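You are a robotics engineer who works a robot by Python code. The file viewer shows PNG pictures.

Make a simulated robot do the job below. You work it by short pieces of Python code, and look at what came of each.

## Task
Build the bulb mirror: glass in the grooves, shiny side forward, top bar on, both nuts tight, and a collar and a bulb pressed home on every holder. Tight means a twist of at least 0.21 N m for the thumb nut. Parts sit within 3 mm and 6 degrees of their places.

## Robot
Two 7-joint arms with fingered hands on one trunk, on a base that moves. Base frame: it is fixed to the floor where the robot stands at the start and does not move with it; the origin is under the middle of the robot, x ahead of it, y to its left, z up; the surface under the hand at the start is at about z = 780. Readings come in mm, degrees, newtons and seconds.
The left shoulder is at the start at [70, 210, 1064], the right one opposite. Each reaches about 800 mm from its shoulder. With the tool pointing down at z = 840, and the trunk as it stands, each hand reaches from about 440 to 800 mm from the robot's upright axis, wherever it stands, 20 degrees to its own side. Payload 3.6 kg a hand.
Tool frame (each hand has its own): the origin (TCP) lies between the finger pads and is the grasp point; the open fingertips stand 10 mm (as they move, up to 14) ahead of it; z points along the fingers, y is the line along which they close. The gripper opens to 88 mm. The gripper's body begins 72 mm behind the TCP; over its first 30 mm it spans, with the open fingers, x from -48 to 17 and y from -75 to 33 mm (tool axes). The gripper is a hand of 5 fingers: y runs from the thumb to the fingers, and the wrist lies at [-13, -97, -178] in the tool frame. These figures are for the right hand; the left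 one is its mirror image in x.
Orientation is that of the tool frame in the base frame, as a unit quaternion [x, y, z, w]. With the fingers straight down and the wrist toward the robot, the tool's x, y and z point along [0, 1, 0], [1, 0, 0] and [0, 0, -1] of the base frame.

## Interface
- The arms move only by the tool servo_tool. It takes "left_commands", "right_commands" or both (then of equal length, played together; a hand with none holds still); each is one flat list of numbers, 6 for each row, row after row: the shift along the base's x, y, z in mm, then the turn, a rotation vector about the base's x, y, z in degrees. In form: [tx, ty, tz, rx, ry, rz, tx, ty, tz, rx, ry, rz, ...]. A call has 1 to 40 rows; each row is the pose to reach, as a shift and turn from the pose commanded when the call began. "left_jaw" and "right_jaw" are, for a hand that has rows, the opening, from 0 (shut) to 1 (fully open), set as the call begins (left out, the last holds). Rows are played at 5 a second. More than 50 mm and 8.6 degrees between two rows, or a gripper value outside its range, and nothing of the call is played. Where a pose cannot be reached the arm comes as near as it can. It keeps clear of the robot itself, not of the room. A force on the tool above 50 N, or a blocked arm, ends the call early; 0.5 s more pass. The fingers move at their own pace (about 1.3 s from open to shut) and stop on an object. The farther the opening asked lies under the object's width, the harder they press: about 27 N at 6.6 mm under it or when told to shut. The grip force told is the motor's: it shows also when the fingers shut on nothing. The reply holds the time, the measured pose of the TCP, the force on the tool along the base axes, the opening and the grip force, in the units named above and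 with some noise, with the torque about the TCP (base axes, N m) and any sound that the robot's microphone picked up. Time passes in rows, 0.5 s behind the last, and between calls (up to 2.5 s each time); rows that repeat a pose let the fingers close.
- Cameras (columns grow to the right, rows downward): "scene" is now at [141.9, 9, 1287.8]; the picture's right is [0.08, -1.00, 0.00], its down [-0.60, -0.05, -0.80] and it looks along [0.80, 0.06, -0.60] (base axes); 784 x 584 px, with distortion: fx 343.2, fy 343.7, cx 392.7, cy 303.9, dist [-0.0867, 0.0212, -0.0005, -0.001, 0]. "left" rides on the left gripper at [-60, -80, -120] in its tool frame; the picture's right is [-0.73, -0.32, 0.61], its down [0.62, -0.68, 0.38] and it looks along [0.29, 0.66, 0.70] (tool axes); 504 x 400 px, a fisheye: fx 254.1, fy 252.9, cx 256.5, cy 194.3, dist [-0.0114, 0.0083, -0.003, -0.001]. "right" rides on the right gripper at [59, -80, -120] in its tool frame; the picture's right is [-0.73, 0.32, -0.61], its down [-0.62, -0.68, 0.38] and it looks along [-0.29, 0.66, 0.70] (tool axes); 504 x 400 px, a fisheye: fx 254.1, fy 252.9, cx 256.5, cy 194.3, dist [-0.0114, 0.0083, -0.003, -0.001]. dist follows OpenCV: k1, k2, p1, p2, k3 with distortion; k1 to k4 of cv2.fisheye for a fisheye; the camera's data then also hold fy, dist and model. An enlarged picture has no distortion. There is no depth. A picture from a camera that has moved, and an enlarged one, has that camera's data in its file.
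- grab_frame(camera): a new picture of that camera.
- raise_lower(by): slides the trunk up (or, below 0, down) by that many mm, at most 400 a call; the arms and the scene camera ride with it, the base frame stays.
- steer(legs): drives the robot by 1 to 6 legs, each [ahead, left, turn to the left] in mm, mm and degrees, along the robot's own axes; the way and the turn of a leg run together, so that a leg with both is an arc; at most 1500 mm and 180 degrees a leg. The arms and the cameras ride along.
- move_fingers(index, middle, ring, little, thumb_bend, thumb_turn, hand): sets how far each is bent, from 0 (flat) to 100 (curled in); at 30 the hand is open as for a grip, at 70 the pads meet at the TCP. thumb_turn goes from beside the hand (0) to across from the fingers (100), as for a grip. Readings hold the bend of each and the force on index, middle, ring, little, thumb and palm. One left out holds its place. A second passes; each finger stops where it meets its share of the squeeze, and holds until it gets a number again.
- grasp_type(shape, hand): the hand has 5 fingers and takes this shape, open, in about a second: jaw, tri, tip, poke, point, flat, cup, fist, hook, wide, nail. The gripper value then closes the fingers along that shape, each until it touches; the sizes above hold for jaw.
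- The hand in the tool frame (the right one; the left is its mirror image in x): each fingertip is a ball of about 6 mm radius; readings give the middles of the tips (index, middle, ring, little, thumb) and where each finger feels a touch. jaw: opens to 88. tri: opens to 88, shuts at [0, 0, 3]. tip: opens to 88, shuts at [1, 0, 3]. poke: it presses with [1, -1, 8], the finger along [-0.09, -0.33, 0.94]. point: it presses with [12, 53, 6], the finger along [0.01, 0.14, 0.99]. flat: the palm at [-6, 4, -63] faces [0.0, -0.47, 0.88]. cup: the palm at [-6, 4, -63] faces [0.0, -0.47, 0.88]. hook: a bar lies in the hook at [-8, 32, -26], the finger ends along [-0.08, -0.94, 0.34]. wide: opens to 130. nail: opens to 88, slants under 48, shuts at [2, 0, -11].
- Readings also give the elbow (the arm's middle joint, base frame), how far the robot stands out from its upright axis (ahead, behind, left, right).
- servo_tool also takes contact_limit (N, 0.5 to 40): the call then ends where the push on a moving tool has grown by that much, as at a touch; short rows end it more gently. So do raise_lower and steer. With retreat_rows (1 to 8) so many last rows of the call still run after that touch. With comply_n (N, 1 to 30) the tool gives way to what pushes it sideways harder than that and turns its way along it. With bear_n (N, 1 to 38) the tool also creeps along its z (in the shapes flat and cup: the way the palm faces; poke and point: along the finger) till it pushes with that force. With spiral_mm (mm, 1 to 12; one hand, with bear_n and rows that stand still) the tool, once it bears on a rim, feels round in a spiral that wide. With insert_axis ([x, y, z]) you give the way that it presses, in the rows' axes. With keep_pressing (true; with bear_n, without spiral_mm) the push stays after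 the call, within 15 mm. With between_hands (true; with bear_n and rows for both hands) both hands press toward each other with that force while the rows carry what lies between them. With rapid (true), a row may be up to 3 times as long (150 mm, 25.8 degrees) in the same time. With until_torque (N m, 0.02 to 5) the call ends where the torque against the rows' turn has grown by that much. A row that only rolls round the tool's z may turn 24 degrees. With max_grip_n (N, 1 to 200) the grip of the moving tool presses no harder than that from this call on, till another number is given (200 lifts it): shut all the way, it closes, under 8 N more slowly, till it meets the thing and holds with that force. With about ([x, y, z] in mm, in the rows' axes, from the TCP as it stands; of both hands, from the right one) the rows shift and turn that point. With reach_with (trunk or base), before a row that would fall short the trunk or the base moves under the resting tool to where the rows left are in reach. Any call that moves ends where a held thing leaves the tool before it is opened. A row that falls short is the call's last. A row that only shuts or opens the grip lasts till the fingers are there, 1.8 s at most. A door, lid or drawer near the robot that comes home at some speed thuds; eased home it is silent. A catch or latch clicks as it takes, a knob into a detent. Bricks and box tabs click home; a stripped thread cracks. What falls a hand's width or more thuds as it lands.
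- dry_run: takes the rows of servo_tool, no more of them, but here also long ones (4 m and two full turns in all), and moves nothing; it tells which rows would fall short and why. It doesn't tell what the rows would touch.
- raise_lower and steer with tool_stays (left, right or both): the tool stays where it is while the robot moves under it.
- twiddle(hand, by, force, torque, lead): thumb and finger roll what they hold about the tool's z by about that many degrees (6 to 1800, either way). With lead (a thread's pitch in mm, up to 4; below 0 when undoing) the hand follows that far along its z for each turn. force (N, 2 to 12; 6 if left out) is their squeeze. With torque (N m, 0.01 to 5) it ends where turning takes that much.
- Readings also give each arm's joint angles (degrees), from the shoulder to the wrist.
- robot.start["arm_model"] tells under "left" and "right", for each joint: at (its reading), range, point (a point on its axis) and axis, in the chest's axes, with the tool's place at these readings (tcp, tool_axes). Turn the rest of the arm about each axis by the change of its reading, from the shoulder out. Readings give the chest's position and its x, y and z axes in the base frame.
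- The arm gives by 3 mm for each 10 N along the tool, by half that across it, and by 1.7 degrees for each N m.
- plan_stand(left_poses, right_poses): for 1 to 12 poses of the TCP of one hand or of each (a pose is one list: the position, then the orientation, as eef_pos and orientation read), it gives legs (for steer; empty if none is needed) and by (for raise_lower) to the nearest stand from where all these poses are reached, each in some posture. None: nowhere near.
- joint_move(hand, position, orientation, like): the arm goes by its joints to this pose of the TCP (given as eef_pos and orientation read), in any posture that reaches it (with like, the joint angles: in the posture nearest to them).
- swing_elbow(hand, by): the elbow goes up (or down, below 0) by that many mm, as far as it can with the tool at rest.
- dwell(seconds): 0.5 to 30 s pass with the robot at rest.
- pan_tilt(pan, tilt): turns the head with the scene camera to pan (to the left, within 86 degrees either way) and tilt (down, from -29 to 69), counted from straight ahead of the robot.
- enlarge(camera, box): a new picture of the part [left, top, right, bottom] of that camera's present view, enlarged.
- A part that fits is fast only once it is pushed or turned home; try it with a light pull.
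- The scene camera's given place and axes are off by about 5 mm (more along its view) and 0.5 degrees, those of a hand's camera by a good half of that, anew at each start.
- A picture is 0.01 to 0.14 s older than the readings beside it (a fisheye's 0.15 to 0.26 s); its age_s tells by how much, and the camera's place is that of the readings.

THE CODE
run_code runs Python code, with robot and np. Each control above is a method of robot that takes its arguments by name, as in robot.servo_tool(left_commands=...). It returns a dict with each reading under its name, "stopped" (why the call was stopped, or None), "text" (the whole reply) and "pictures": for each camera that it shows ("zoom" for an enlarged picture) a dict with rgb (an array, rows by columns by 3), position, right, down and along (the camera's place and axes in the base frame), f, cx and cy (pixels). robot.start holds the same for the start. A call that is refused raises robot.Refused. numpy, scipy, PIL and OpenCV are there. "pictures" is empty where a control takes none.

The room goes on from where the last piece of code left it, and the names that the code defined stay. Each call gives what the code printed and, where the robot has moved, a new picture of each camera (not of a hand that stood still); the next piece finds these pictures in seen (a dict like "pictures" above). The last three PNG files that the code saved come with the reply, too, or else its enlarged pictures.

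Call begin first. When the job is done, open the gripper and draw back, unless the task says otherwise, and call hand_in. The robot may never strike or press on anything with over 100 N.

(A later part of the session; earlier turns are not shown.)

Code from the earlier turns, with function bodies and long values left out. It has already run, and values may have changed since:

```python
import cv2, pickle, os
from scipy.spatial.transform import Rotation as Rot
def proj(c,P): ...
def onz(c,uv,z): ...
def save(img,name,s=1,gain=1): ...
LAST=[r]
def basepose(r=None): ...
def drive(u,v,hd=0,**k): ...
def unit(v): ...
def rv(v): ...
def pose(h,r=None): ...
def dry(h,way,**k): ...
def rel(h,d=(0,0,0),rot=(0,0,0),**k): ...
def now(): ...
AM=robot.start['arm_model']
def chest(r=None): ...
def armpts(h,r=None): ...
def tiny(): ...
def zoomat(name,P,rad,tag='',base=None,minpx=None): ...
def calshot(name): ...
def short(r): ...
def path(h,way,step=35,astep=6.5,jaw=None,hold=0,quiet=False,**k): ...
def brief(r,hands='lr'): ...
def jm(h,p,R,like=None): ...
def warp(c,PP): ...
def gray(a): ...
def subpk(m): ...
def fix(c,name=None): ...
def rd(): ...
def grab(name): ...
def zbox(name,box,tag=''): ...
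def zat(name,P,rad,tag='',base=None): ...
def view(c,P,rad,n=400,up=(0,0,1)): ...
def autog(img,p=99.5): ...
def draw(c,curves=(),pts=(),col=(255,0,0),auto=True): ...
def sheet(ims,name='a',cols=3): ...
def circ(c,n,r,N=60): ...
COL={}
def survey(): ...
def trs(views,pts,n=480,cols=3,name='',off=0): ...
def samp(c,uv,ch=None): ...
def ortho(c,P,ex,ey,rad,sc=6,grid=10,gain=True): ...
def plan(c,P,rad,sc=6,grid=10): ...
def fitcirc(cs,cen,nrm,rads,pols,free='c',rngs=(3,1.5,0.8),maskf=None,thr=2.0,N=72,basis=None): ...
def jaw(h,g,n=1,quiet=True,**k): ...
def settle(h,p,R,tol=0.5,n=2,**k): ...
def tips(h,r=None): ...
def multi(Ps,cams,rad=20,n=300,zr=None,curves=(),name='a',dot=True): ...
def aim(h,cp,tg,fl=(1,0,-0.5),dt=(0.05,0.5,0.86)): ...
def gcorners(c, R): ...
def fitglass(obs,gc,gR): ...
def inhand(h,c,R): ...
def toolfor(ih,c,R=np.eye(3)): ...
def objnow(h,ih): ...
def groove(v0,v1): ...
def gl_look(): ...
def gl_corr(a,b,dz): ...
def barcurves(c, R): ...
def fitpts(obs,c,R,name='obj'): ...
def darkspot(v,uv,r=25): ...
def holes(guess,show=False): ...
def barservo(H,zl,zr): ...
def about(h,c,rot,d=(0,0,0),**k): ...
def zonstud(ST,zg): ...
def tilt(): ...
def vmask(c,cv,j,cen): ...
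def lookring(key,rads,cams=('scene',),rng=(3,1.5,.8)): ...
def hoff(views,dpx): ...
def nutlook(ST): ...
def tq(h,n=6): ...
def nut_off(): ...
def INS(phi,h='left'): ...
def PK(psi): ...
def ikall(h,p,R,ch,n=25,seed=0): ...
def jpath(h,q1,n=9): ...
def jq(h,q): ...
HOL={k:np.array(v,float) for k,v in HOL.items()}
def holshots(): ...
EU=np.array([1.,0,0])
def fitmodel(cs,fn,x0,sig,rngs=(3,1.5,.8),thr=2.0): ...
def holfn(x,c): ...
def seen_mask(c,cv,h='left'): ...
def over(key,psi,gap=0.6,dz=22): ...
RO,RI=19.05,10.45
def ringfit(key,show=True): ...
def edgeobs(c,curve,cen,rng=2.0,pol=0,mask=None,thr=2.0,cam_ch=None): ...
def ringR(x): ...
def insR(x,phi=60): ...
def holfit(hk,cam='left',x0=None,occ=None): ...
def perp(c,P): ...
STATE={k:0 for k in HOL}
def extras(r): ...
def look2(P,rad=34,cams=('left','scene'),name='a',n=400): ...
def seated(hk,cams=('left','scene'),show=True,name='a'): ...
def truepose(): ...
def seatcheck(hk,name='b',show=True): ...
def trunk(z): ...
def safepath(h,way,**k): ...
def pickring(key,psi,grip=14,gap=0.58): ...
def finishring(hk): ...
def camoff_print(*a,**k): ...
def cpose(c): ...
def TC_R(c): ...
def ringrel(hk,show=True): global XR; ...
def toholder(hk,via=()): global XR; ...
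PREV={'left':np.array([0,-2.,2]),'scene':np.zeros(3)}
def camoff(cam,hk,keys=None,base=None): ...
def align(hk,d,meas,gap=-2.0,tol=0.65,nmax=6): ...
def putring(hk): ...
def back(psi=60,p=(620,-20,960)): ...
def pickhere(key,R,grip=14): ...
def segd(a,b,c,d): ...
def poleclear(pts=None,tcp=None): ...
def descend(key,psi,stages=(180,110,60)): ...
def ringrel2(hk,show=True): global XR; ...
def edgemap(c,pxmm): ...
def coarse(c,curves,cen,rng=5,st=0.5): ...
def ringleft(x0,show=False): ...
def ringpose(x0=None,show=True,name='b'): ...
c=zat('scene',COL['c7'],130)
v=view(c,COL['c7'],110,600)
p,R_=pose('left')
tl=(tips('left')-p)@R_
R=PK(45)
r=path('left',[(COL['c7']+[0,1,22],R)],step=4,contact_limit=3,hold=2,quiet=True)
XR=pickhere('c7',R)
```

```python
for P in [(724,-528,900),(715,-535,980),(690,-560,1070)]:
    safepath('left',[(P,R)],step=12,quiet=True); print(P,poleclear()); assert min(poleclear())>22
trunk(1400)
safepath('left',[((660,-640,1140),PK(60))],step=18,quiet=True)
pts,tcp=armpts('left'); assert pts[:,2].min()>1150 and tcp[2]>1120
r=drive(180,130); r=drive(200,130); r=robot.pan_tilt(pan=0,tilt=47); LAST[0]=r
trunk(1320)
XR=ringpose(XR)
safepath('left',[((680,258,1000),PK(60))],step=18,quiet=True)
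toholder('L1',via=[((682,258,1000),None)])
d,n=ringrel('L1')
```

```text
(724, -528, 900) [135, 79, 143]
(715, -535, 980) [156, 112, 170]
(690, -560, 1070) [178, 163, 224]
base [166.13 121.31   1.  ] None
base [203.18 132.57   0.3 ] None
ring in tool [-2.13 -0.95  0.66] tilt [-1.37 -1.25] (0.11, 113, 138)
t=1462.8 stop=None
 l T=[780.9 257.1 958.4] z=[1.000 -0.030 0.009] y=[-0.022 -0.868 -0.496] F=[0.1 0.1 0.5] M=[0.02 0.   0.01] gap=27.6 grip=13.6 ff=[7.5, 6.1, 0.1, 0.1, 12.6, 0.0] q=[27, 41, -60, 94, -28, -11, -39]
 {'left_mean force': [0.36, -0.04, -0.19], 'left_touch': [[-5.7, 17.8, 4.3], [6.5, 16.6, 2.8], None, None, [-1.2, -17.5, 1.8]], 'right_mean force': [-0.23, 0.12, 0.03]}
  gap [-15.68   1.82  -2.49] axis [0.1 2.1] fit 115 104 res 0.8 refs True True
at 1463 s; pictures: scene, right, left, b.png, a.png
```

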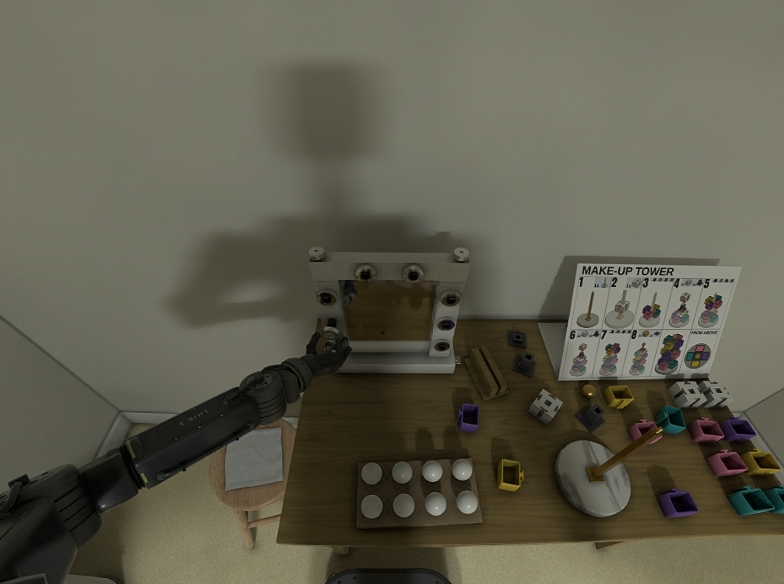

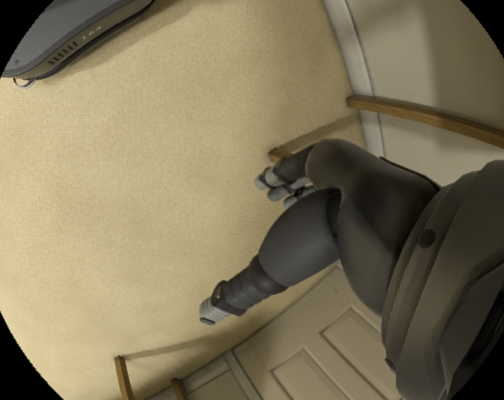

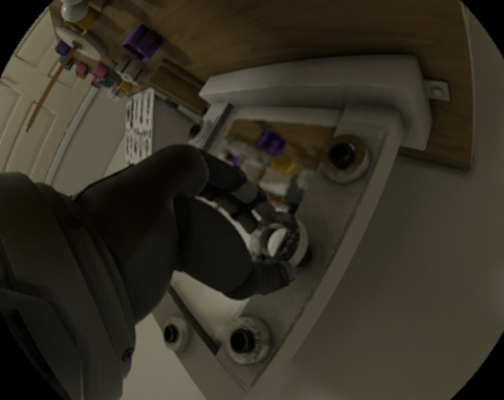

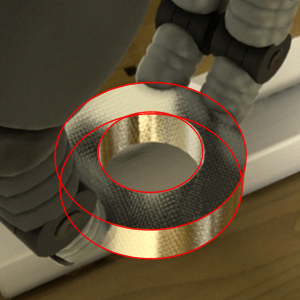

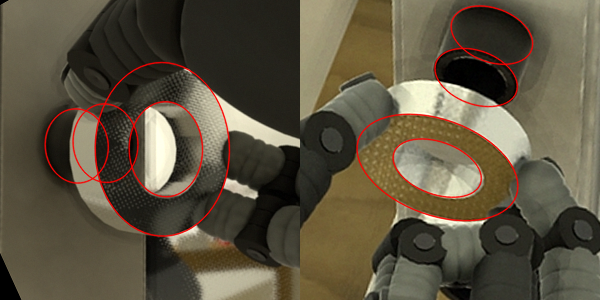

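```python
print(XR); x=putring('L1')
```

```text
[-2.47 -1.07  0.58  0.01 -0.04]
  gap [-15.84   1.96  -2.39] axis [0.2 2.3] fit 117 103 res 0.8 refs True True
  gap [-2.45 -1.48 -0.29] axis [0.1 0.1] fit 119 112 res 1.0 refs True True
  gap [-2.68 -0.2   0.25] axis [0.  0.2] fit 119 111 res 1.0 refs True True
pressed True [ 1.6  -2.34  1.77] [-2.05 -0.81  0.2 ]
L1 holder stands out 3.72 tilt [-0.31  0.94] shift [ 0.34 -0.25 -0.2 ] (0.06, 159, 159)
at 1481 s; pictures: scene, left, a.png, b.png
```

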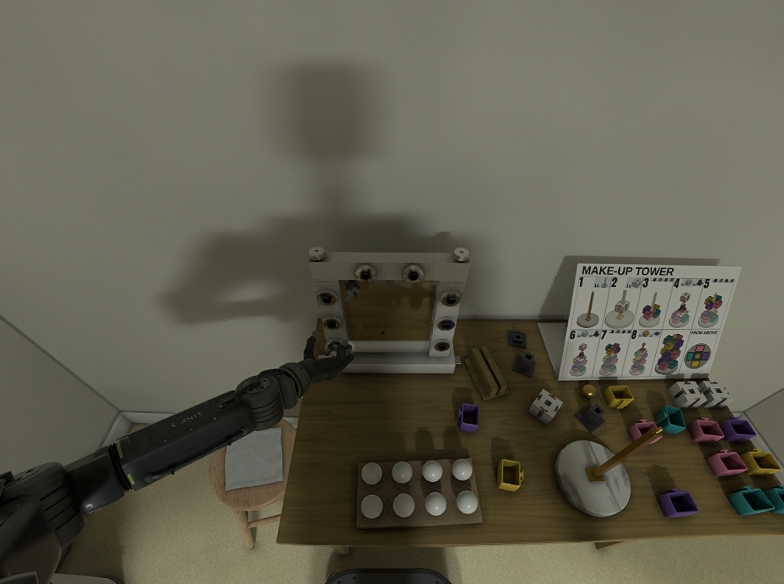

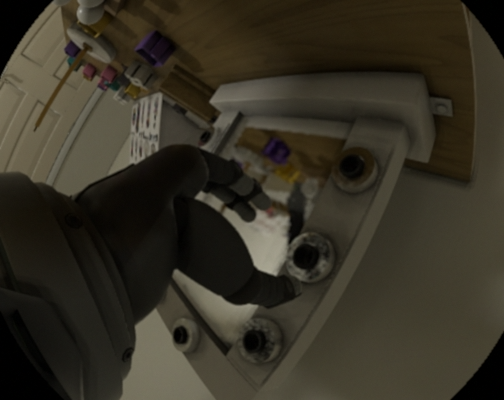

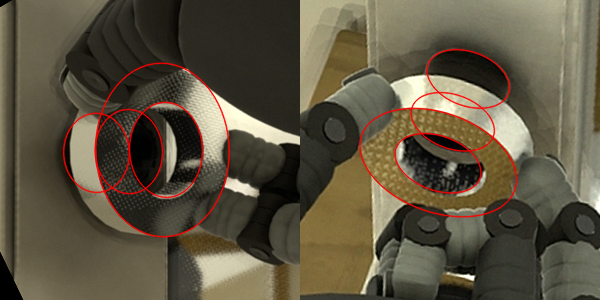

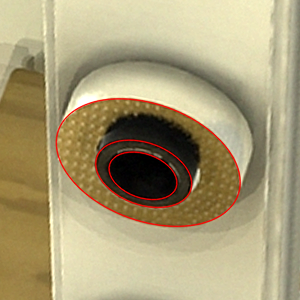

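```python
back(60,(650,300,940))
ims=[seatcheck(k,show=False)[1] for k in HOL]; sheet(ims,'b',4)
c=zat('scene',(520,80,815),150); save(autog(c['rgb']),'a')
```

```text
L0 holder stands out 3.82 tilt [-0.39  0.69] shift [-0.   -0.21 -0.09] (0.06, 157, 158)
L1 holder stands out 3.71 tilt [-0.34  0.96] shift [ 0.41 -0.24 -0.28] (0.06, 158, 158)
L2 holder stands out 3.9 tilt [-0.09  0.87] shift [ 0.29 -0.14 -0.11] (0.06, 158, 158)
R0 holder stands out 3.49 tilt [0.16 0.99] shift [ 0.4  -0.   -0.18] (0.07, 156, 157)
R1 holder stands out 3.72 tilt [0.1  0.96] shift [ 0.34  0.04 -0.17] (0.07, 159, 159)
R2 holder stands out 3.73 tilt [0.25 1.22] shift [ 0.15 -0.05 -0.13] (0.07, 156, 157)
TL holder stands out 3.54 tilt [-0.4   0.95] shift [ 0.02 -0.2  -0.19] (0.06, 150, 153)
TR holder stands out 3.82 tilt [-0.32  0.6 ] shift [-0.02 -0.09 -0.11] (0.06, 152, 153)
at 1490 s; pictures: scene, left, b.png, a.png
```

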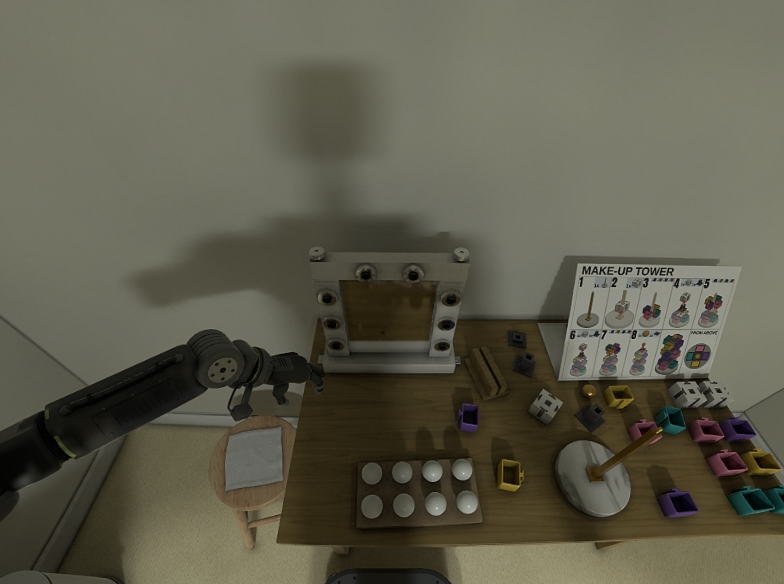

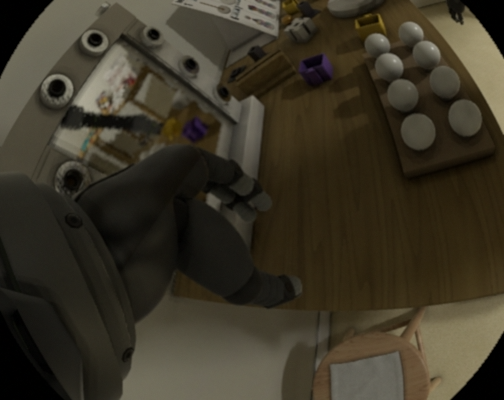

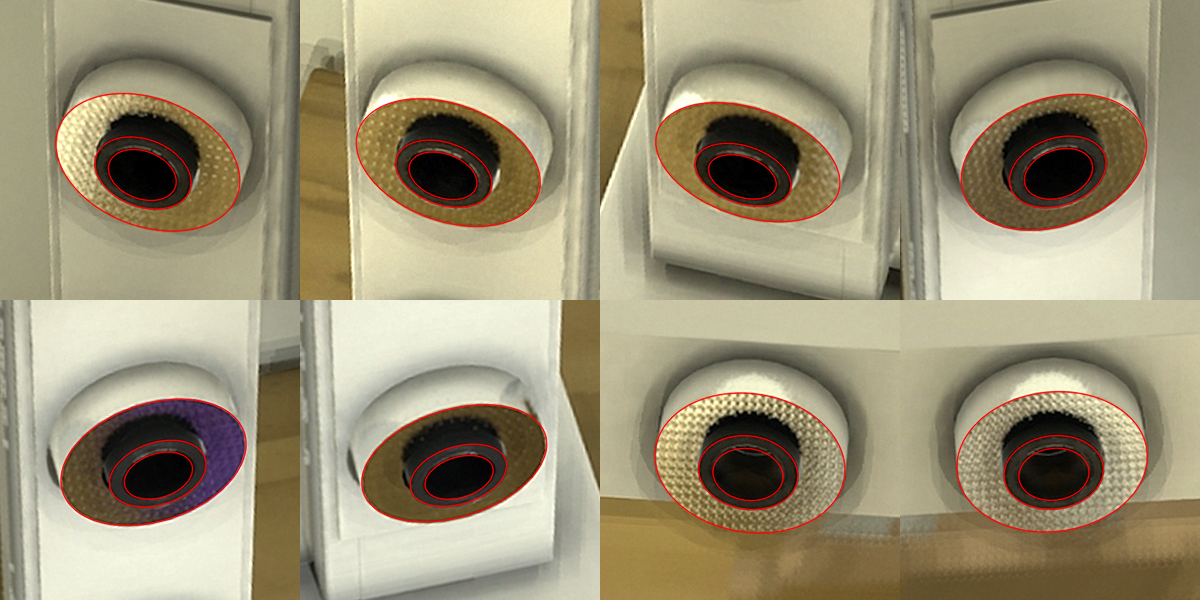

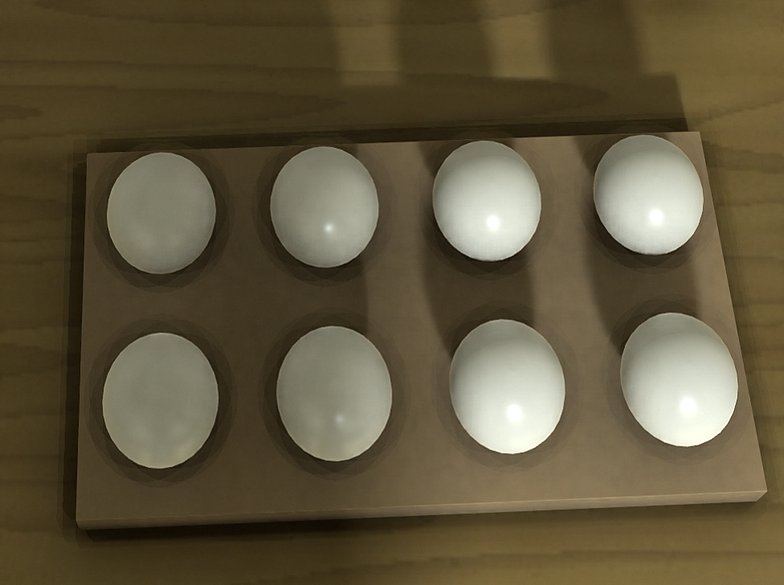

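```python
def sil(cen,r_,c,N=72):
    v=cen-c['position']; d=np.linalg.norm(v); a=v/d
    return circ(cen-a*r_*r_/d,a,r_*np.sqrt(1-r_*r_/d/d),N)
px={'f0':(161,213),'f1':(325,207),'f2':(487,201),'f3':(648,195),'n0':(160,400),'n1':(334,393),'n2':(507,386),'n3':(679,379)}
BUL={k:onz(c,uv,828) for k,uv in px.items()}
now(); gl=grab('left'); gs=grab('scene'); ims=[]
for k in BUL:
    cs=[zat('scene',BUL[k],40,base=gs),zat('left',BUL[k],40,base=gl)]
    x0=np.r_[BUL[k],20.]
    for it in range(2):
        x,e=fitmodel(cs,lambda x,c:[(sil(x[:3],x[3],c),x[:3],-1,None)],x0,[5,5,5,2],rngs=(7,4,2,1,.6),thr=1.5); x0=x
    BUL[k]=x[:3]; print(k,x,e); ims+= [draw(view(c_,x[:3],32,200),[sil(x[:3],x[3],c_)]) for c_ in cs]
sheet(ims,'a',4)
```

```text
f0 [542.98 163.92 824.36  20.08] (0.04, 94, 100)
f1 [545.4  103.86 824.51  20.06] (0.06, 90, 94)
f2 [546.75  44.26 824.06  20.02] (0.03, 89, 89)
f3 [549.19 -15.84 823.74  20.03] (0.03, 83, 83)
n0 [482.88 161.43 824.26  20.13] (0.05, 89, 96)
n1 [485.27 101.36 824.25  20.1 ] (0.05, 88, 93)
n2 [486.83  41.73 823.9   20.03] (0.04, 92, 92)
n3 [489.24 -18.3  823.72  20.01] (0.02, 82, 82)
at 1490 s; pictures: scene, a.png
```

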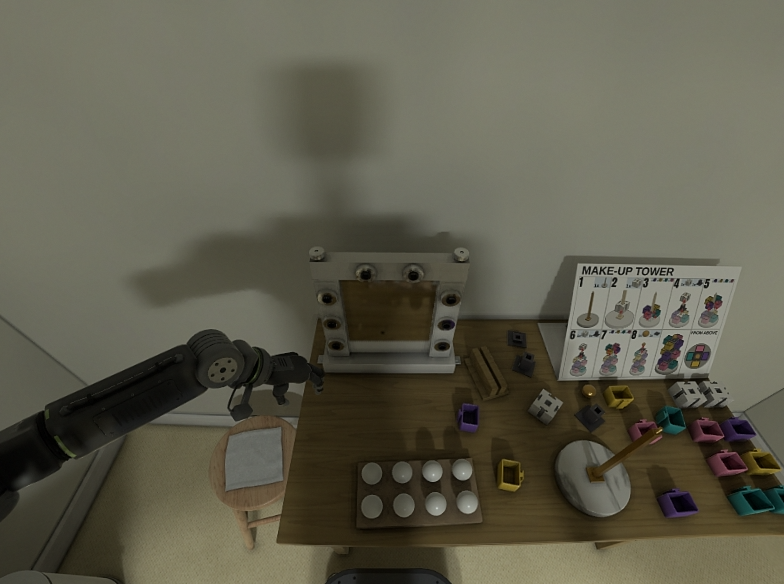

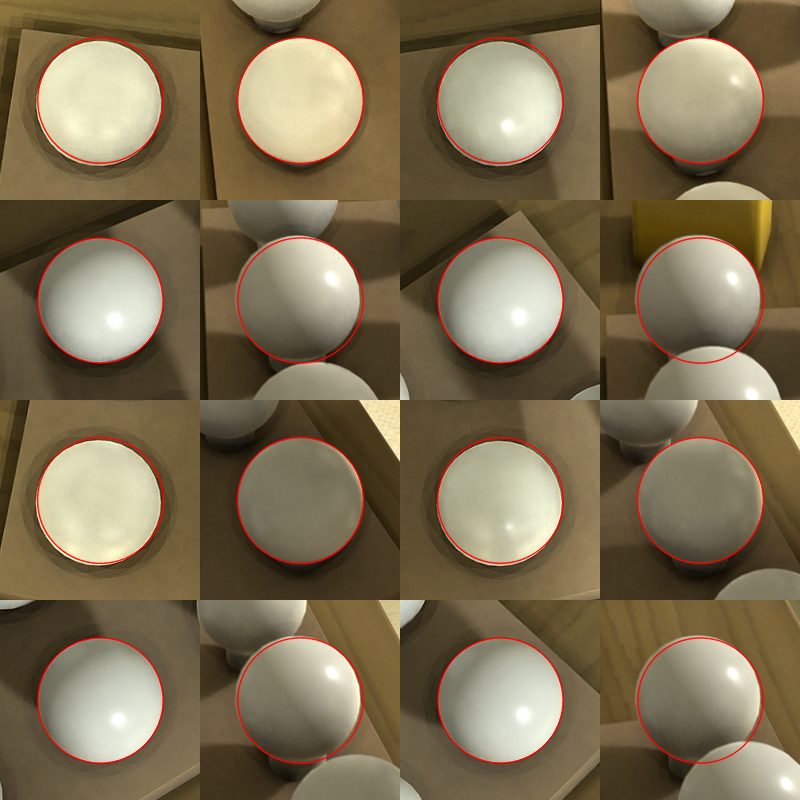

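```python
print(basepose(),chest()[0],LAST[0]['left_joint angles'],AM['left']['range'])
print(LAST[0]['text'][-1500:])
for k in ['f0','n0','f1','n1']:
    for psi in (45,):
        print(k,psi,dry('left',[(BUL[k]+[20,0,110],PK(psi)),(BUL[k]+[0,0,60],None),(BUL[k]+[0,0,2],None)],step=45,astep=8).split('\n')[0][:300])
```

```text
[203.15 132.47   0.3 ] [ 202.24  131.29 1319.9 ] [37.1, 55.8, -61.2, 108.0, 69.4, -46.6, -17.8] [[-66.0, 170.0], [-23.0, 147.0], [-147.0, 147.0], [2.0, 144.0], [-164.0, 164.0], [-81.0, 81.0], [-172.0, 172.0]]
t: 1490.2
left_eef_pos: [526.0, 483.5, 941.7]
left_orientation: [0.913, 0.407, -0.002, 0.0]
left_contact_force: [-0.9, -0.1, -0.7]
left_mean force: [-0.31, 0.17, -0.09]
left_ft_torque: [0.04, 0.03, 0.0]
left_finger_gap: 49.6
left_gripper_force: 0.1
left_shape: tri
left_bend: [47.0, 47.0, 95.0, 96.0, 48.0, 100.0]
left_finger forces: [0.1, 0.0, 0.0, 0.0, 0.0, 0.0]
left_fingertips: [[-7.5, 31.6, 4.7], [7.2, 31.4, 4.1], [20.6, -6.0, -46.6], [29.7, -6.9, -51.7], [0.0, -32.0, 2.2]]
left_joint angles: [37.1, 55.8, -61.2, 108.0, 69.4, -46.6, -17.8]
left_elbow: [202.3, 671.7, 1173.9]
right_eef_pos: [302.1, -272.6, 625.0]
right_orientation: [0.493, 0.779, -0.386, -0.021]
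right_contact_force: [-0.5, 0.6, -0.5]
right_mean force: [0.0, -0.09, 0.07]
right_ft_torque: [0.0, -0.01, -0.01]
right_finger_gap: 87.9
right_gripper_force: 0.0
right_shape: jaw
right_bend: [30.0, 30.0, 30.0, 30.0, 30.0, 97.0]
right_finger forces: [0.0, 0.0, 0.0, 0.0, 0.1, 0.0]
right_fingertips: [[4.9, 49.5, 2.1], [-8.6, 50.2, 2.9], [-22.8, 50.6, -0.3], [-36.0, 48.0, -16.3], [0.9, -49.9, 1.2]]
right_joint angles: [-35.9, 25.5, 0.0, 59.3, 0.1, -25.3, 0.4]
right_elbow: [188.9, -159.4, 1079.8]
trunk travel left (down, up): [-856.0, 84.0]
robot x, y, heading: [152.6, 188.5, 18.2]
stands out: [504.0, 267.0, 525.0, 518.0]
chest position: [152.1, 187.1, 1319.9]
chest axes: [[0.9507, 0.3102, -0.0008], [-0.3102, 0.9507, 0.0001], [0.0008, 0.0002, 1.0]]
head pan, tilt: [0.0, 46.9]
f0 45 every row is in reach
n0 45 every row is in reach
f1 45 every row is in reach
n1 45 every row is in reach
at 1490 s; pictures: scene
```

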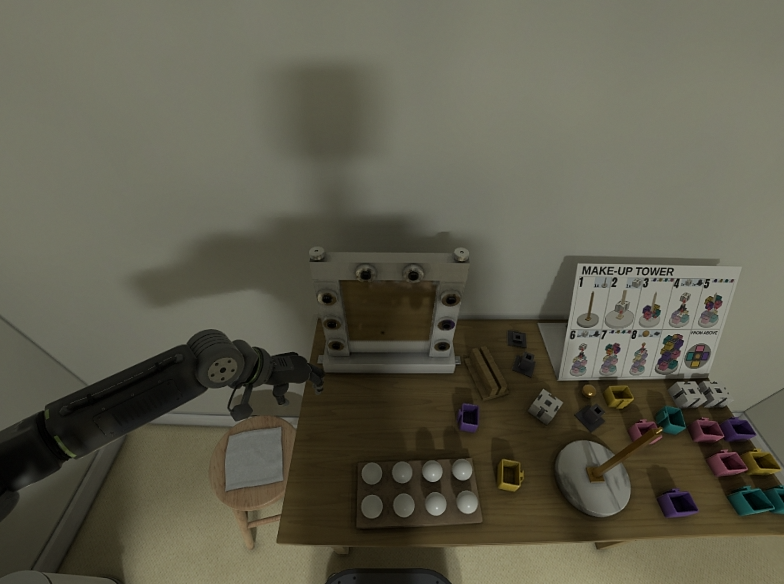

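```python
RB=20.0
def sphfit(cs,P,sig=(4,4,4),rngs=(5,3,1.5,.7),pol=0,maskf=None):
    def fn(x,c):
        s=sil(x,RB,c,90); return [(s,x,pol,None if maskf is None else maskf(c,s,x))]
    return fitmodel(cs,fn,P,sig,rngs=rngs,thr=1.5)
def bulbseen(k,show=True):
    now(); c=zat('left',BUL[k],42); x,e=sphfit([c],BUL[k],(4,4,.7),rngs=(4,2,1,.6)); print(k,'seen',x,e)
    if show: sheet([draw(view(c,x,40,300),[sil(x,RB,c)],tips('left')[[0,1,4]])],'a')
    return x,e
k='f0'; R=PK(45)
jaw('left',0.62,1)
safepath('left',[(BUL[k]+[20,10,110],R),(BUL[k]+[0,0,45],R)],step=15,hold=2)
x,e=bulbseen(k); print(cpose(grab('left'))[0])
```

```text
t=1495.2 stop=None
 l T=[543.6 166.6 867.3] z=[-0.004 0.007 -1.000] y=[0.706 -0.708 -0.008] F=[0.2 0.5 0.2] M=[-0.01 -0.01  0.01] gap=53.9 grip=0.1 ff=[0.0, 0.1, 0.0, 0.0, 0.0, 0.0] q=[18, 37, -67, 117, 14, -56, 28]
 {'left_mean force': [0.32, -0.26, -0.2], 'right_mean force': [0.08, -0.05, 0.13]}
f0 seen [542.32 165.54 825.27] (0.02, 91, 91)
[544.77 167.31 869.58]
at 1496 s; pictures: scene, left, a.png
```

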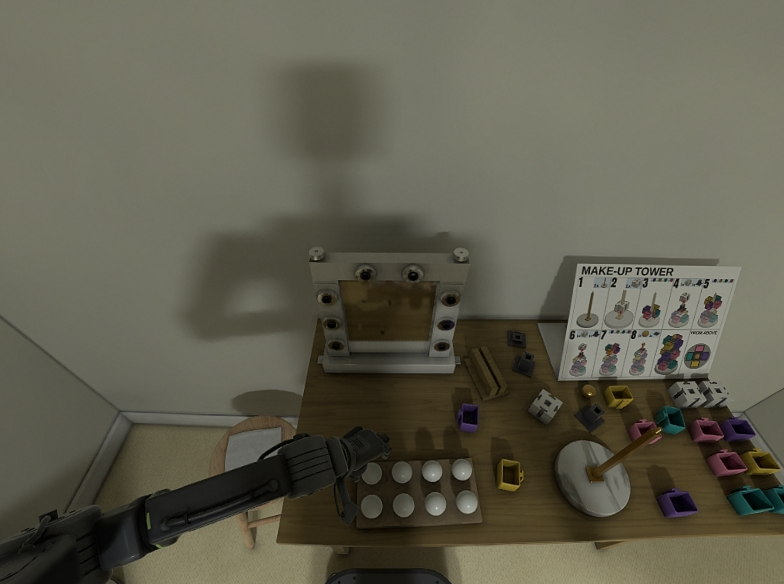

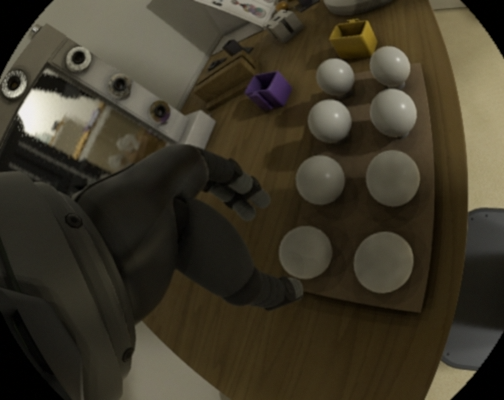

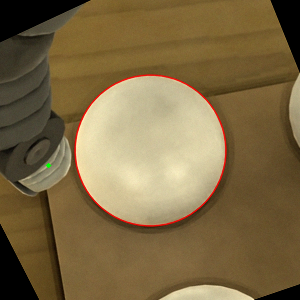

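```python
def centre(k,R,h,stp=3):
    x,e=bulbseen(k); assert e[1]>45
    p,_=cpose(grab('left')); tgt=x-R@np.array([0,-0.7,0])+[0,0,h]; d=tgt-p
    r=path('left',[(pose('left')[0]+d,R)],step=stp,hold=2,quiet=True,contact_limit=3)
    if r['stopped']: raise RuntimeError('touch on the way down')
    return d
print(centre(k,R,20)); print(centre(k,R,2.5,2)); x,e=bulbseen(k); p,Rr=cpose(grab('left')); print('ball in tool',Rr.T@(x-p))
```

```text
f0 seen [542.36 165.56 825.28] (0.02, 91, 91)
[ -1.91  -2.23 -24.29]
f0 seen [542.71 164.89 825.28] (0.02, 80, 81)
[  0.78   2.26 -18.16]
f0 seen [542.92 164.33 824.4 ] (0.03, 67, 69)
ball in tool [ 0.27 -1.    1.55]
at 1502 s; pictures: scene, left, a.png
```

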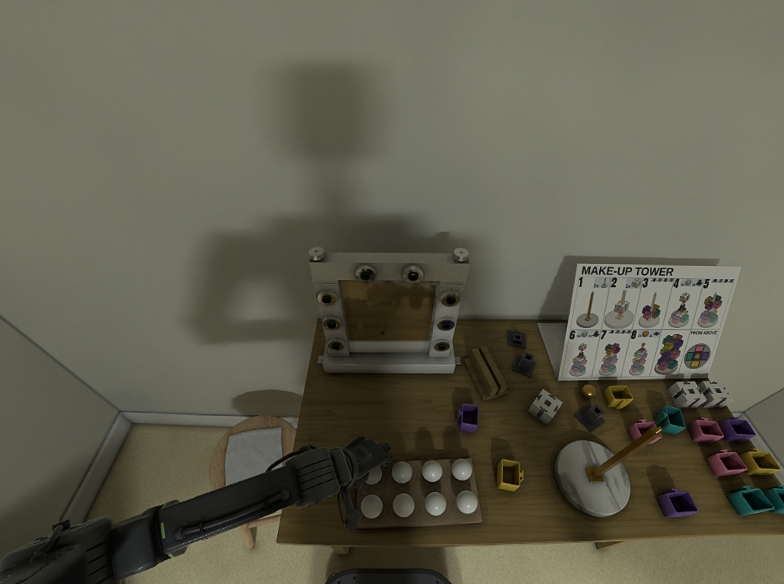

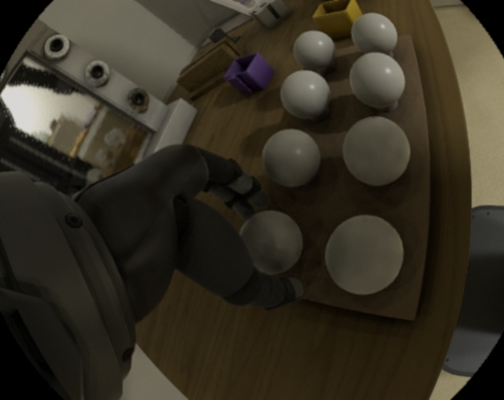

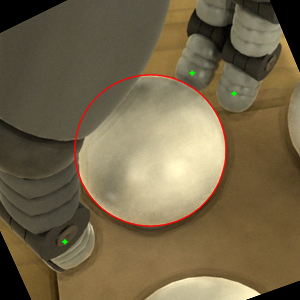

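```python
r=jaw('left',0.0,5,max_grip_n=14,quiet=False); print(r['left_fingertips'])
def ballpose(x0=(0,-.7,2),show=True):
    gl=grab('left'); p,R=cpose(gl); c=zat('left',p,42,base=gl)
    x,e=sphfit([c],p+R@np.array(x0),(2,2,2),rngs=(3,1.5,.8,.5)); xb=R.T@(x-p)
    if show: print('ball in tool',xb,e); sheet([draw(view(c,x,40,300),[sil(x,RB,c)])],'b')
    ballpose.last=(x,c,e); return xb
XB=ballpose()
r=rel('left',(0,0,12),step=1.5,hold=1,contact_limit=5)
if not r['stopped']: r=rel('left',(0,0,40),step=3,hold=1,contact_limit=5)
XB=ballpose(XB)
```

```text
t=1504.7 stop=None
 l T=[542.8 165.1 826.2] z=[-0.002 -0.000 -1.000] y=[0.706 -0.709 -0.001] F=[0.4 0.5 0.6] M=[ 0.03 -0.01  0.  ] gap=33.5 grip=12.0 ff=[4.8, 5.2, 0.1, 0.0, 9.8, 0.0] q=[15, 35, -68, 109, 12, -48, 27]
 {'left_mean force': [-0.02, -0.14, 0.02], 'left_touch': [[-6.8, 18.8, 3.3], [6.3, 17.6, 2.0], None, None, [0.0, -21.2, 0.7]], 'right_mean force': [-0.06, -0.15, -0.06]}
[[-7.4, 22.3, 2.9], [7.2, 21.1, 3.2], [20.5, -5.7, -53.7], [29.8, -6.2, -58.2], [-0.5, -25.0, 3.4]]
ball in tool [-0.81 -1.27  1.  ] (0.03, 59, 59)
t=1506.7 stop=None
 l T=[541.9 164.5 838.2] z=[-0.002 -0.000 -1.000] y=[0.706 -0.709 -0.001] F=[-0.1  0.1  0.6] M=[-0.02  0.03 -0.01] gap=32.0 grip=13.7 ff=[6.1, 6.4, 0.1, 0.0, 12.7, 0.1] q=[16, 36, -67, 112, 12, -51, 27]
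 {'left_touch': [[-7.5, 18.7, 3.0], [6.0, 18.5, 3.0], None, None, [0.0, -20.3, 1.9]]}
t=1510.0 stop=None
 l T=[543.7 163.4 878.5] z=[-0.000 0.002 -1.000] y=[0.706 -0.709 -0.002] F=[ 0.3  0.1 -0.4] M=[ 0.01 -0.   -0.01] gap=32.0 grip=14.5 ff=[6.3, 6.3, 0.0, 0.1, 12.6, 0.0] q=[18, 38, -66, 119, 15, -57, 28]
 {'left_touch': [[-7.4, 19.2, 3.1], [5.3, 18.2, 3.4], None, None, [-0.1, -20.3, 1.5]]}
ball in tool [-0.82 -0.87  0.97] (0.04, 56, 57)
at 1510 s; pictures: scene, left, b.png
```

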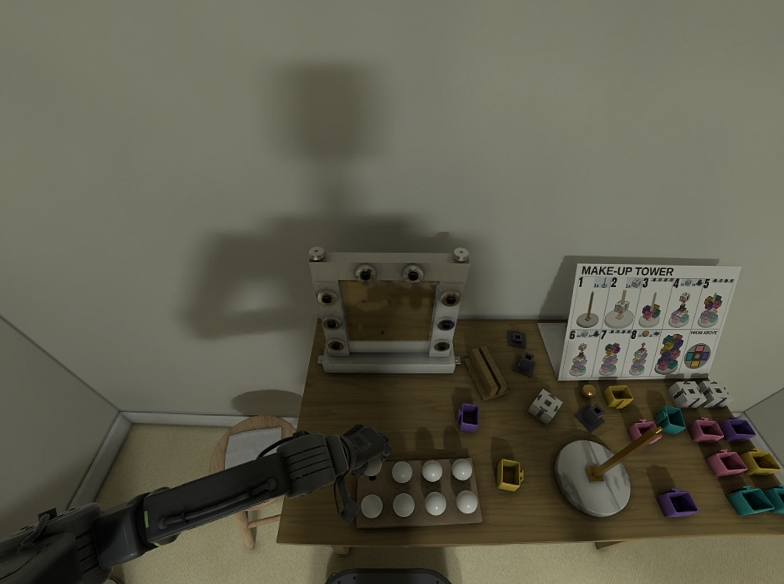

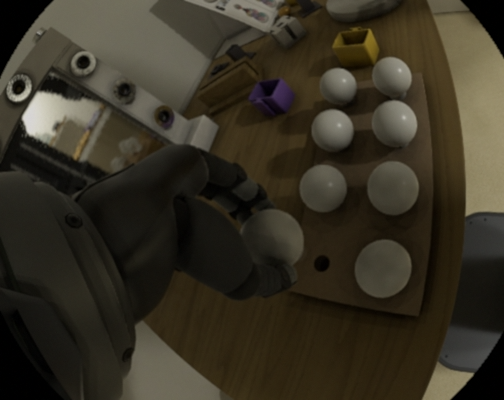

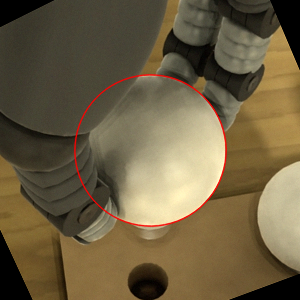

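```python
Rs=rv([0,0,-60])@INS(60)
way=[((600,190,950),R),((640,200,1020),rv([0,-30,0])@PK(60)),((640,150,1060),Rs)]
print(dry('left',way,step=45,astep=8).split('\n')[0])
safepath('left',way,step=18,astep=5,hold=2)
p,Rr=cpose(grab('left')); XB=ballpose(XB)
cs=zat('scene',p+Rr[:,2]*15,40); vs=view(cs,p+Rr[:,2]*15,40,700); sheet([vs],'a')
```

```text
every row is in reach
t=1518.2 stop=None
 l T=[ 638.1  150.9 1060.2] z=[0.500 -0.866 -0.011] y=[-0.755 -0.429 -0.495] F=[0.3 0.5 0.1] M=[0.   0.   0.02] gap=31.3 grip=14.0 ff=[7.0, 6.5, 0.1, 0.0, 12.6, 0.0] q=[69, 52, -102, 108, -20, 30, -37]
 {'left_mean force': [-0.39, -0.19, -0.45], 'left_touch': [[-5.2, 19.0, 2.9], [5.2, 18.2, 2.2], None, None, [-0.5, -20.1, 2.4]], 'right_mean force': [0.19, 0.08, 0.23]}
ball in tool [-1.66 -1.09  0.48] (0.07, 61, 63)
at 1518 s; pictures: scene, left, b.png, a.png
```

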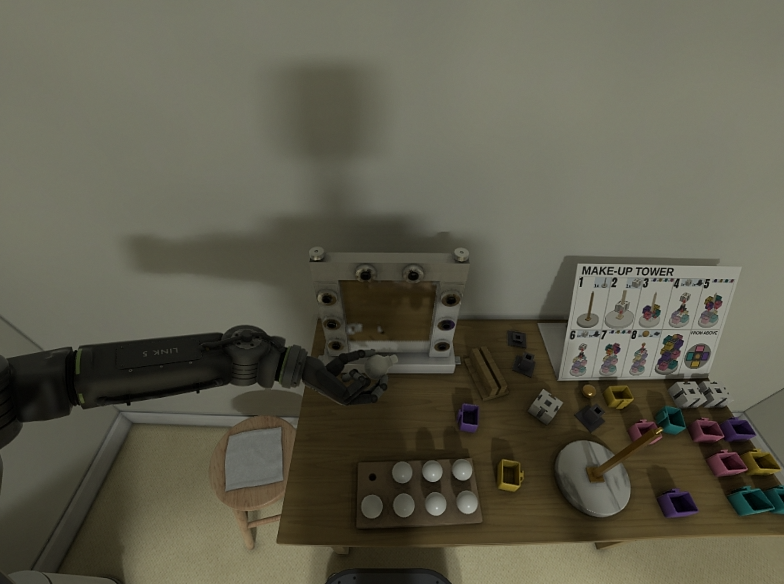

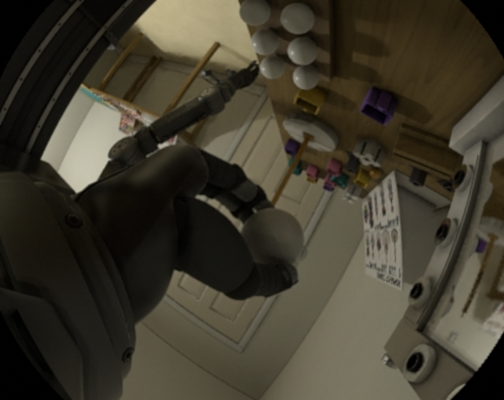

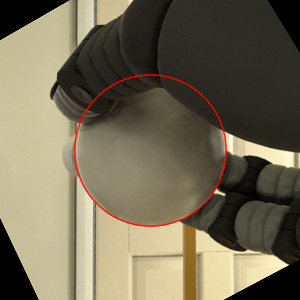

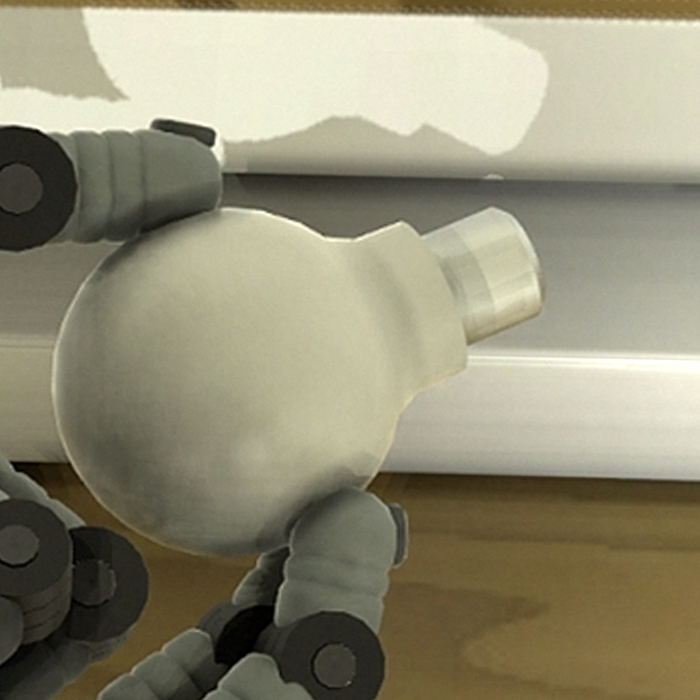

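```python
def hid(c,P,cen,r_):
    o=c['position']; D=P-o; L=np.linalg.norm(D,axis=1); D=D/L[:,None]; t=D@(cen-o)
    return (np.linalg.norm(o+D*t[:,None]-cen,axis=1)<r_)&(t<L+r_)
def bulbcurves(ce,n,c,G,gap=None):
    rn,Ln,rs,Ls=G; v=unit(ce+n*30-c['position']); w=unit(np.cross(n,v)); d=unit(v-n*(v@n))
    out=[]; s=sil(ce,RB,c,90); out.append((s,ce,0,np.linalg.norm(np.cross(s-ce,n),axis=1)>12))
    sg=np.sign(v@n)
    a=circ(ce+n*Ln,n,rn,48); out.append((a,ce+n*Ln,0,~hid(c,a,ce,RB+.8)&((a-ce)@d*sg<-1)))
    a=circ(ce+n*(Ls-CH),n,rs,48); out.append((a,ce+n*(Ls-CH),0,~hid(c,a,ce,RB+.8)&((a-ce)@d*sg<-.5)))
    for s_ in (-1,1):
        a=ce+w*s_*rs+np.linspace(Ln+1,Ls-CH-1,12)[:,None]*n; out.append((a,ce+n*32,0,~hid(c,a,ce,RB+.8)&~hid(c,a,ce+n*Ln,rn*min(1,abs(v@n)*1.15))))
        a=ce+w*s_*rn+np.linspace(20,Ln-.7,8)[:,None]*n; out.append((a,ce+n*22,0,~hid(c,a,ce,RB+.8)))
    return out
CH=1.0
cl=ballpose.last[1]; ce0=ballpose.last[0]
ce_s,e=sphfit([cs],ce0,(3,3,3),rngs=(3,2,1,.6)); print(ce_s-ce0,e)
def fn(x,c):
    ce=(ce_s if c['cam']=='scene' else ce0)+(x[:3] if c['cam']=='scene' else x[3:6]); n=Rr@unit([x[6],x[7],1]); return bulbcurves(ce,n,c,x[8:12])
x,e=fitmodel([cs,cl],fn,[0]*8+[9,26,6.6,37.5],[.3]*6+[.1,.1,1,2,1,2],rngs=(1.5,1,.7,.5),thr=1.0); print(x,np.degrees(x[6:8]),e)
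def drawm(v,ms):
    im=np.ascontiguousarray(autog(v['rgb']))
    for cv_,_,_,m in ms:
        for q in proj(v,cv_)[m if m is not None else slice(None)]: cv2.circle(im,tuple(int(a) for a in np.round(q*16)),14,(255,0,0),-1,cv2.LINE_AA,4)
    return im
n=Rr@unit([x[6],x[7],1])
sheet([drawm(view(c_,ce0+n*22,30,600),fn(x,c_)) for c_ in (cs,cl)],'a')
```

```text
[ 1.69  0.48 -0.54] (0.05, 62, 68)
[ 0.06 -0.01  0.01 -0.04 -0.01 -0.    0.02  0.01  9.52 25.94  6.9  37.87] [1.19 0.85] (0.05, 216, 218)
at 1518 s; pictures: a.png
```

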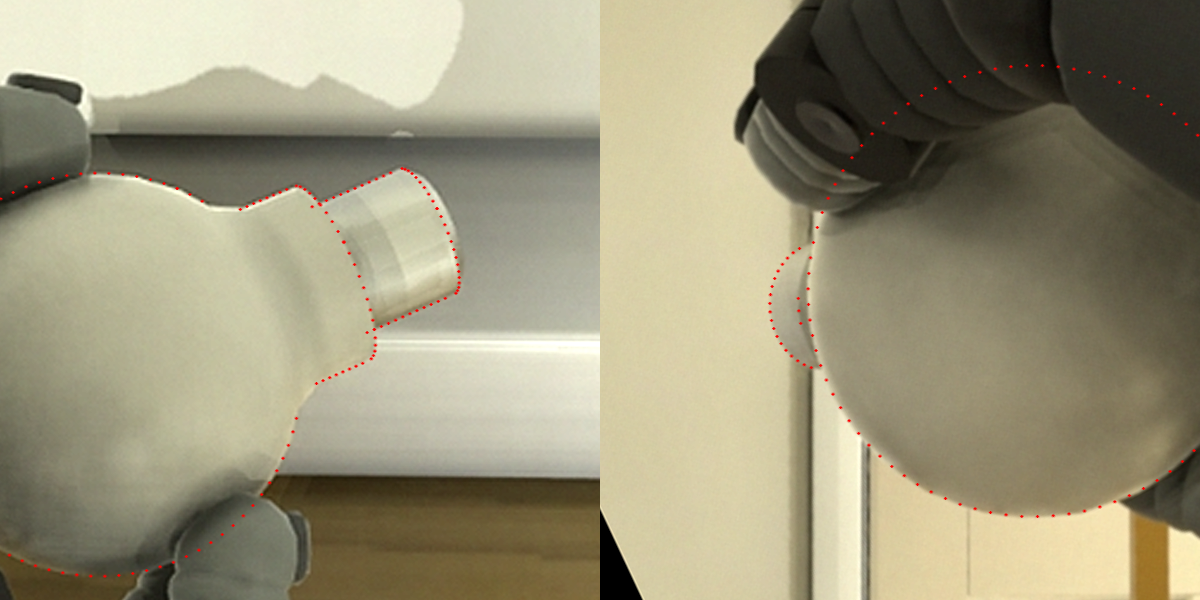

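```python
GB=np.array([9.5,26.0,6.9,37.9]); LS=38.0; NB=np.array(x[6:8]); BPOS={}
def camoff2(cam,hk,base=None):
    "frame shift in this camera from neighbouring collars/holders and from bulbs that are on"
    base=base or grab(cam); out=[]
    keys=sorted(HOL,key=lambda k:np.linalg.norm(HOL[k]-HOL[hk]))[1:(5 if cam=='left' else 5)]
    for k in keys:
        P=BPOS[k] if STATE[k]>1 else HOL[k]+[7,0,0]
        c=zat(cam,P,34,base=base)
        if c is None: continue
        uv=proj(c,P)
        if not(60<uv[0]<c['rgb'].shape[1]-60 and 60<uv[1]<c['rgb'].shape[0]-60): continue
        if STATE[k]>1: fn=lambda x,c:[(sil(P+x,RB,c,90),P+x,0,None)]
        else:
            def fn(x,c):
                ce=HOL[k]+x+[3.75,0,-0.45]; n=unit([1,0,0.013]); d=unit((ce-c['position'])*[0,1,1]); a=circ(ce,n,RO,72); b=circ(HOL[k]+x+[0.5,0,0],EU,9.9,48)
                return [(a,ce,0,None),(b,HOL[k]+x,1,(b-ce)@d>3)]
        best=None
        for s0 in [PREV[cam],np.zeros(3),PREV[cam]+[0,-2,2],PREV[cam]+[0,2,2],PREV[cam]+[0,-2,-2]]:
            try: x,e=fitmodel([c],fn,s0,[1.5,2,2],rngs=(3,2,1.2,.6),thr=2.0 if STATE[k]<2 else 1.0)
            except Exception: continue
            n=sum((len(m[0]) if m[3] is None else m[3].sum()) for m in fn(x,c))
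            if best is None or e[1]/n>best[3]: best=(k,x,c,e[1]/n,P)
            if best[3]>0.85: break
        if best and best[3]>(0.7 if STATE[k]<2 else 0.55): out.append(best)
    if not out: return None
    A=[np.eye(3)/3.0];b=[PREV[cam]/3.0]
    for k,x,c,q,P in out:
        E,a=perp(c,P); w=1/(0.15+np.linalg.norm(HOL[k]-HOL[hk])*0.002); A+=[E*w,a[None]*0.8]; b+=[E@x*w,[a@x*0.8]]
    o=np.linalg.lstsq(np.vstack(A),np.concatenate(b),rcond=None)[0]; PREV[cam]=o; camoff2.last=[(k,round(float(q),2)) for k,x,c,q,P in out]
    return o
def bulbrel(hk,show=True):
    global XB,NB
    now(); gl=grab('left'); gs=grab('scene'); p,R=cpose(gl)
    cl=zat('left',p+R[:,2]*12,42,base=gl)
    ol=camoff2('left',hk,gl); kl=getattr(camoff2,'last',None); os_=camoff2('scene',hk,gs); ks=getattr(camoff2,'last',None)
    refs=(ol is not None and len(kl),os_ is not None and len(ks))
    ol=PREV['left'] if ol is None else ol; os_=PREV['scene'] if os_ is None else os_
    cel,el=sphfit([cl],p+R@XB,(2,2,2),rngs=(3,1.5,.8,.5)); XB=R.T@(cel-p)
    cs=zat('scene',cel-ol+os_+R[:,2]*16,42,base=gs)
    ces,es=sphfit([cs],cel-ol+os_,(1.5,1.5,1.5),rngs=(3,2,1,.6))
    def fn(x,c): return bulbcurves((ces+x[:3]) if c['cam']=='scene' else (cel+x[3:6]),R@unit([x[6],x[7],1]),c,GB)
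    x,e=fitmodel([cs,cl],fn,np.r_[np.zeros(6),NB],[.2]*6+[.06,.06],rngs=(1.5,1,.7,.5),thr=1.0)
    NB=x[6:8]; n=R@unit([x[6],x[7],1]); ces=ces+x[:3]; cel=cel+x[3:6]
    A=[];b=[]
    E,a=perp(cl,cel); rl=cel-ol; A+=[E*4,a[None]*1.0]; b+=[E@rl*4,[a@rl]]
    E,a=perp(cs,ces); rs=ces-os_; A+=[E*4]; b+=[E@rs*4]
    A=np.vstack(A);b=np.concatenate(b); c3=np.linalg.lstsq(A,b,rcond=None)[0]
    d=c3+LS*n-HOL[hk]; bulbrel.last=(c3,n)
    print('  tip',d,'axis',np.round(np.degrees(n[1:]),1),'ball',XB,'fit',el[1],es[1],e[1],'res',round(float(np.abs(A@c3-b).max()),1),'refs',refs)
    if show:
        hc=lambda o:[(circ(HOL[hk]+o+[.5,0,0],EU,9.9),0,0,None),(circ(HOL[hk]+o,EU,7.0),0,0,None),(circ(HOL[hk]+o+[3.75,0,-.45],EU,RO),0,0,None)]
        x0=np.r_[np.zeros(6),NB]
        sheet([drawm(view(cl,cel+n*24,36,420),fn(x0,cl)+hc(ol)),drawm(view(cs,ces+n*24,36,420),fn(x0,cs)+hc(os_))],'a')
    return d,n
def bulbR():
    R=INS(60); n=R@unit([NB[0],NB[1],1]); return Rot.from_rotvec(np.cross(n,EU)).as_matrix()@R
def bulbto(hk,via=(),gap=12):
    R=bulbR(); H=HOL[hk]; p=H-[gap+LS,0,0]-R@XB
    return safepath('left',list(via)+[((705,H[1],max(H[2],905)),R),(p,R)],step=18,astep=5,hold=2)
trunk(1250)
bulbto('L2',via=[((660,220,960),rv([0,0,-25])@INS(60))])
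d,n=bulbrel('L2')
```

```text
t=1523.7 stop=None
 l T=[757.1 255.7 879.4] z=[1.000 0.025 -0.009] y=[0.018 -0.867 -0.498] F=[0.6 0.3 0.4] M=[ 0.02  0.03 -0.01] gap=31.0 grip=13.9 ff=[6.4, 6.1, 0.0, 0.0, 11.8, 0.1] q=[22, 41, -59, 98, -30, -17, -39]
 {'left_mean force': [0.67, 0.29, -0.88], 'left_touch': [[-6.4, 18.7, 3.4], [5.3, 17.6, 3.9], None, None, [-0.9, -20.1, 1.8]], 'right_mean force': [0.05, -0.02, -0.13]}
  tip [-13.18   0.08  -1.63] axis [0.3 0.9] ball [-2.12 -0.59  0.51] fit 55 49 200 res 0.7 refs (1, 4)
at 1524 s; pictures: scene, right, left, a.png
```

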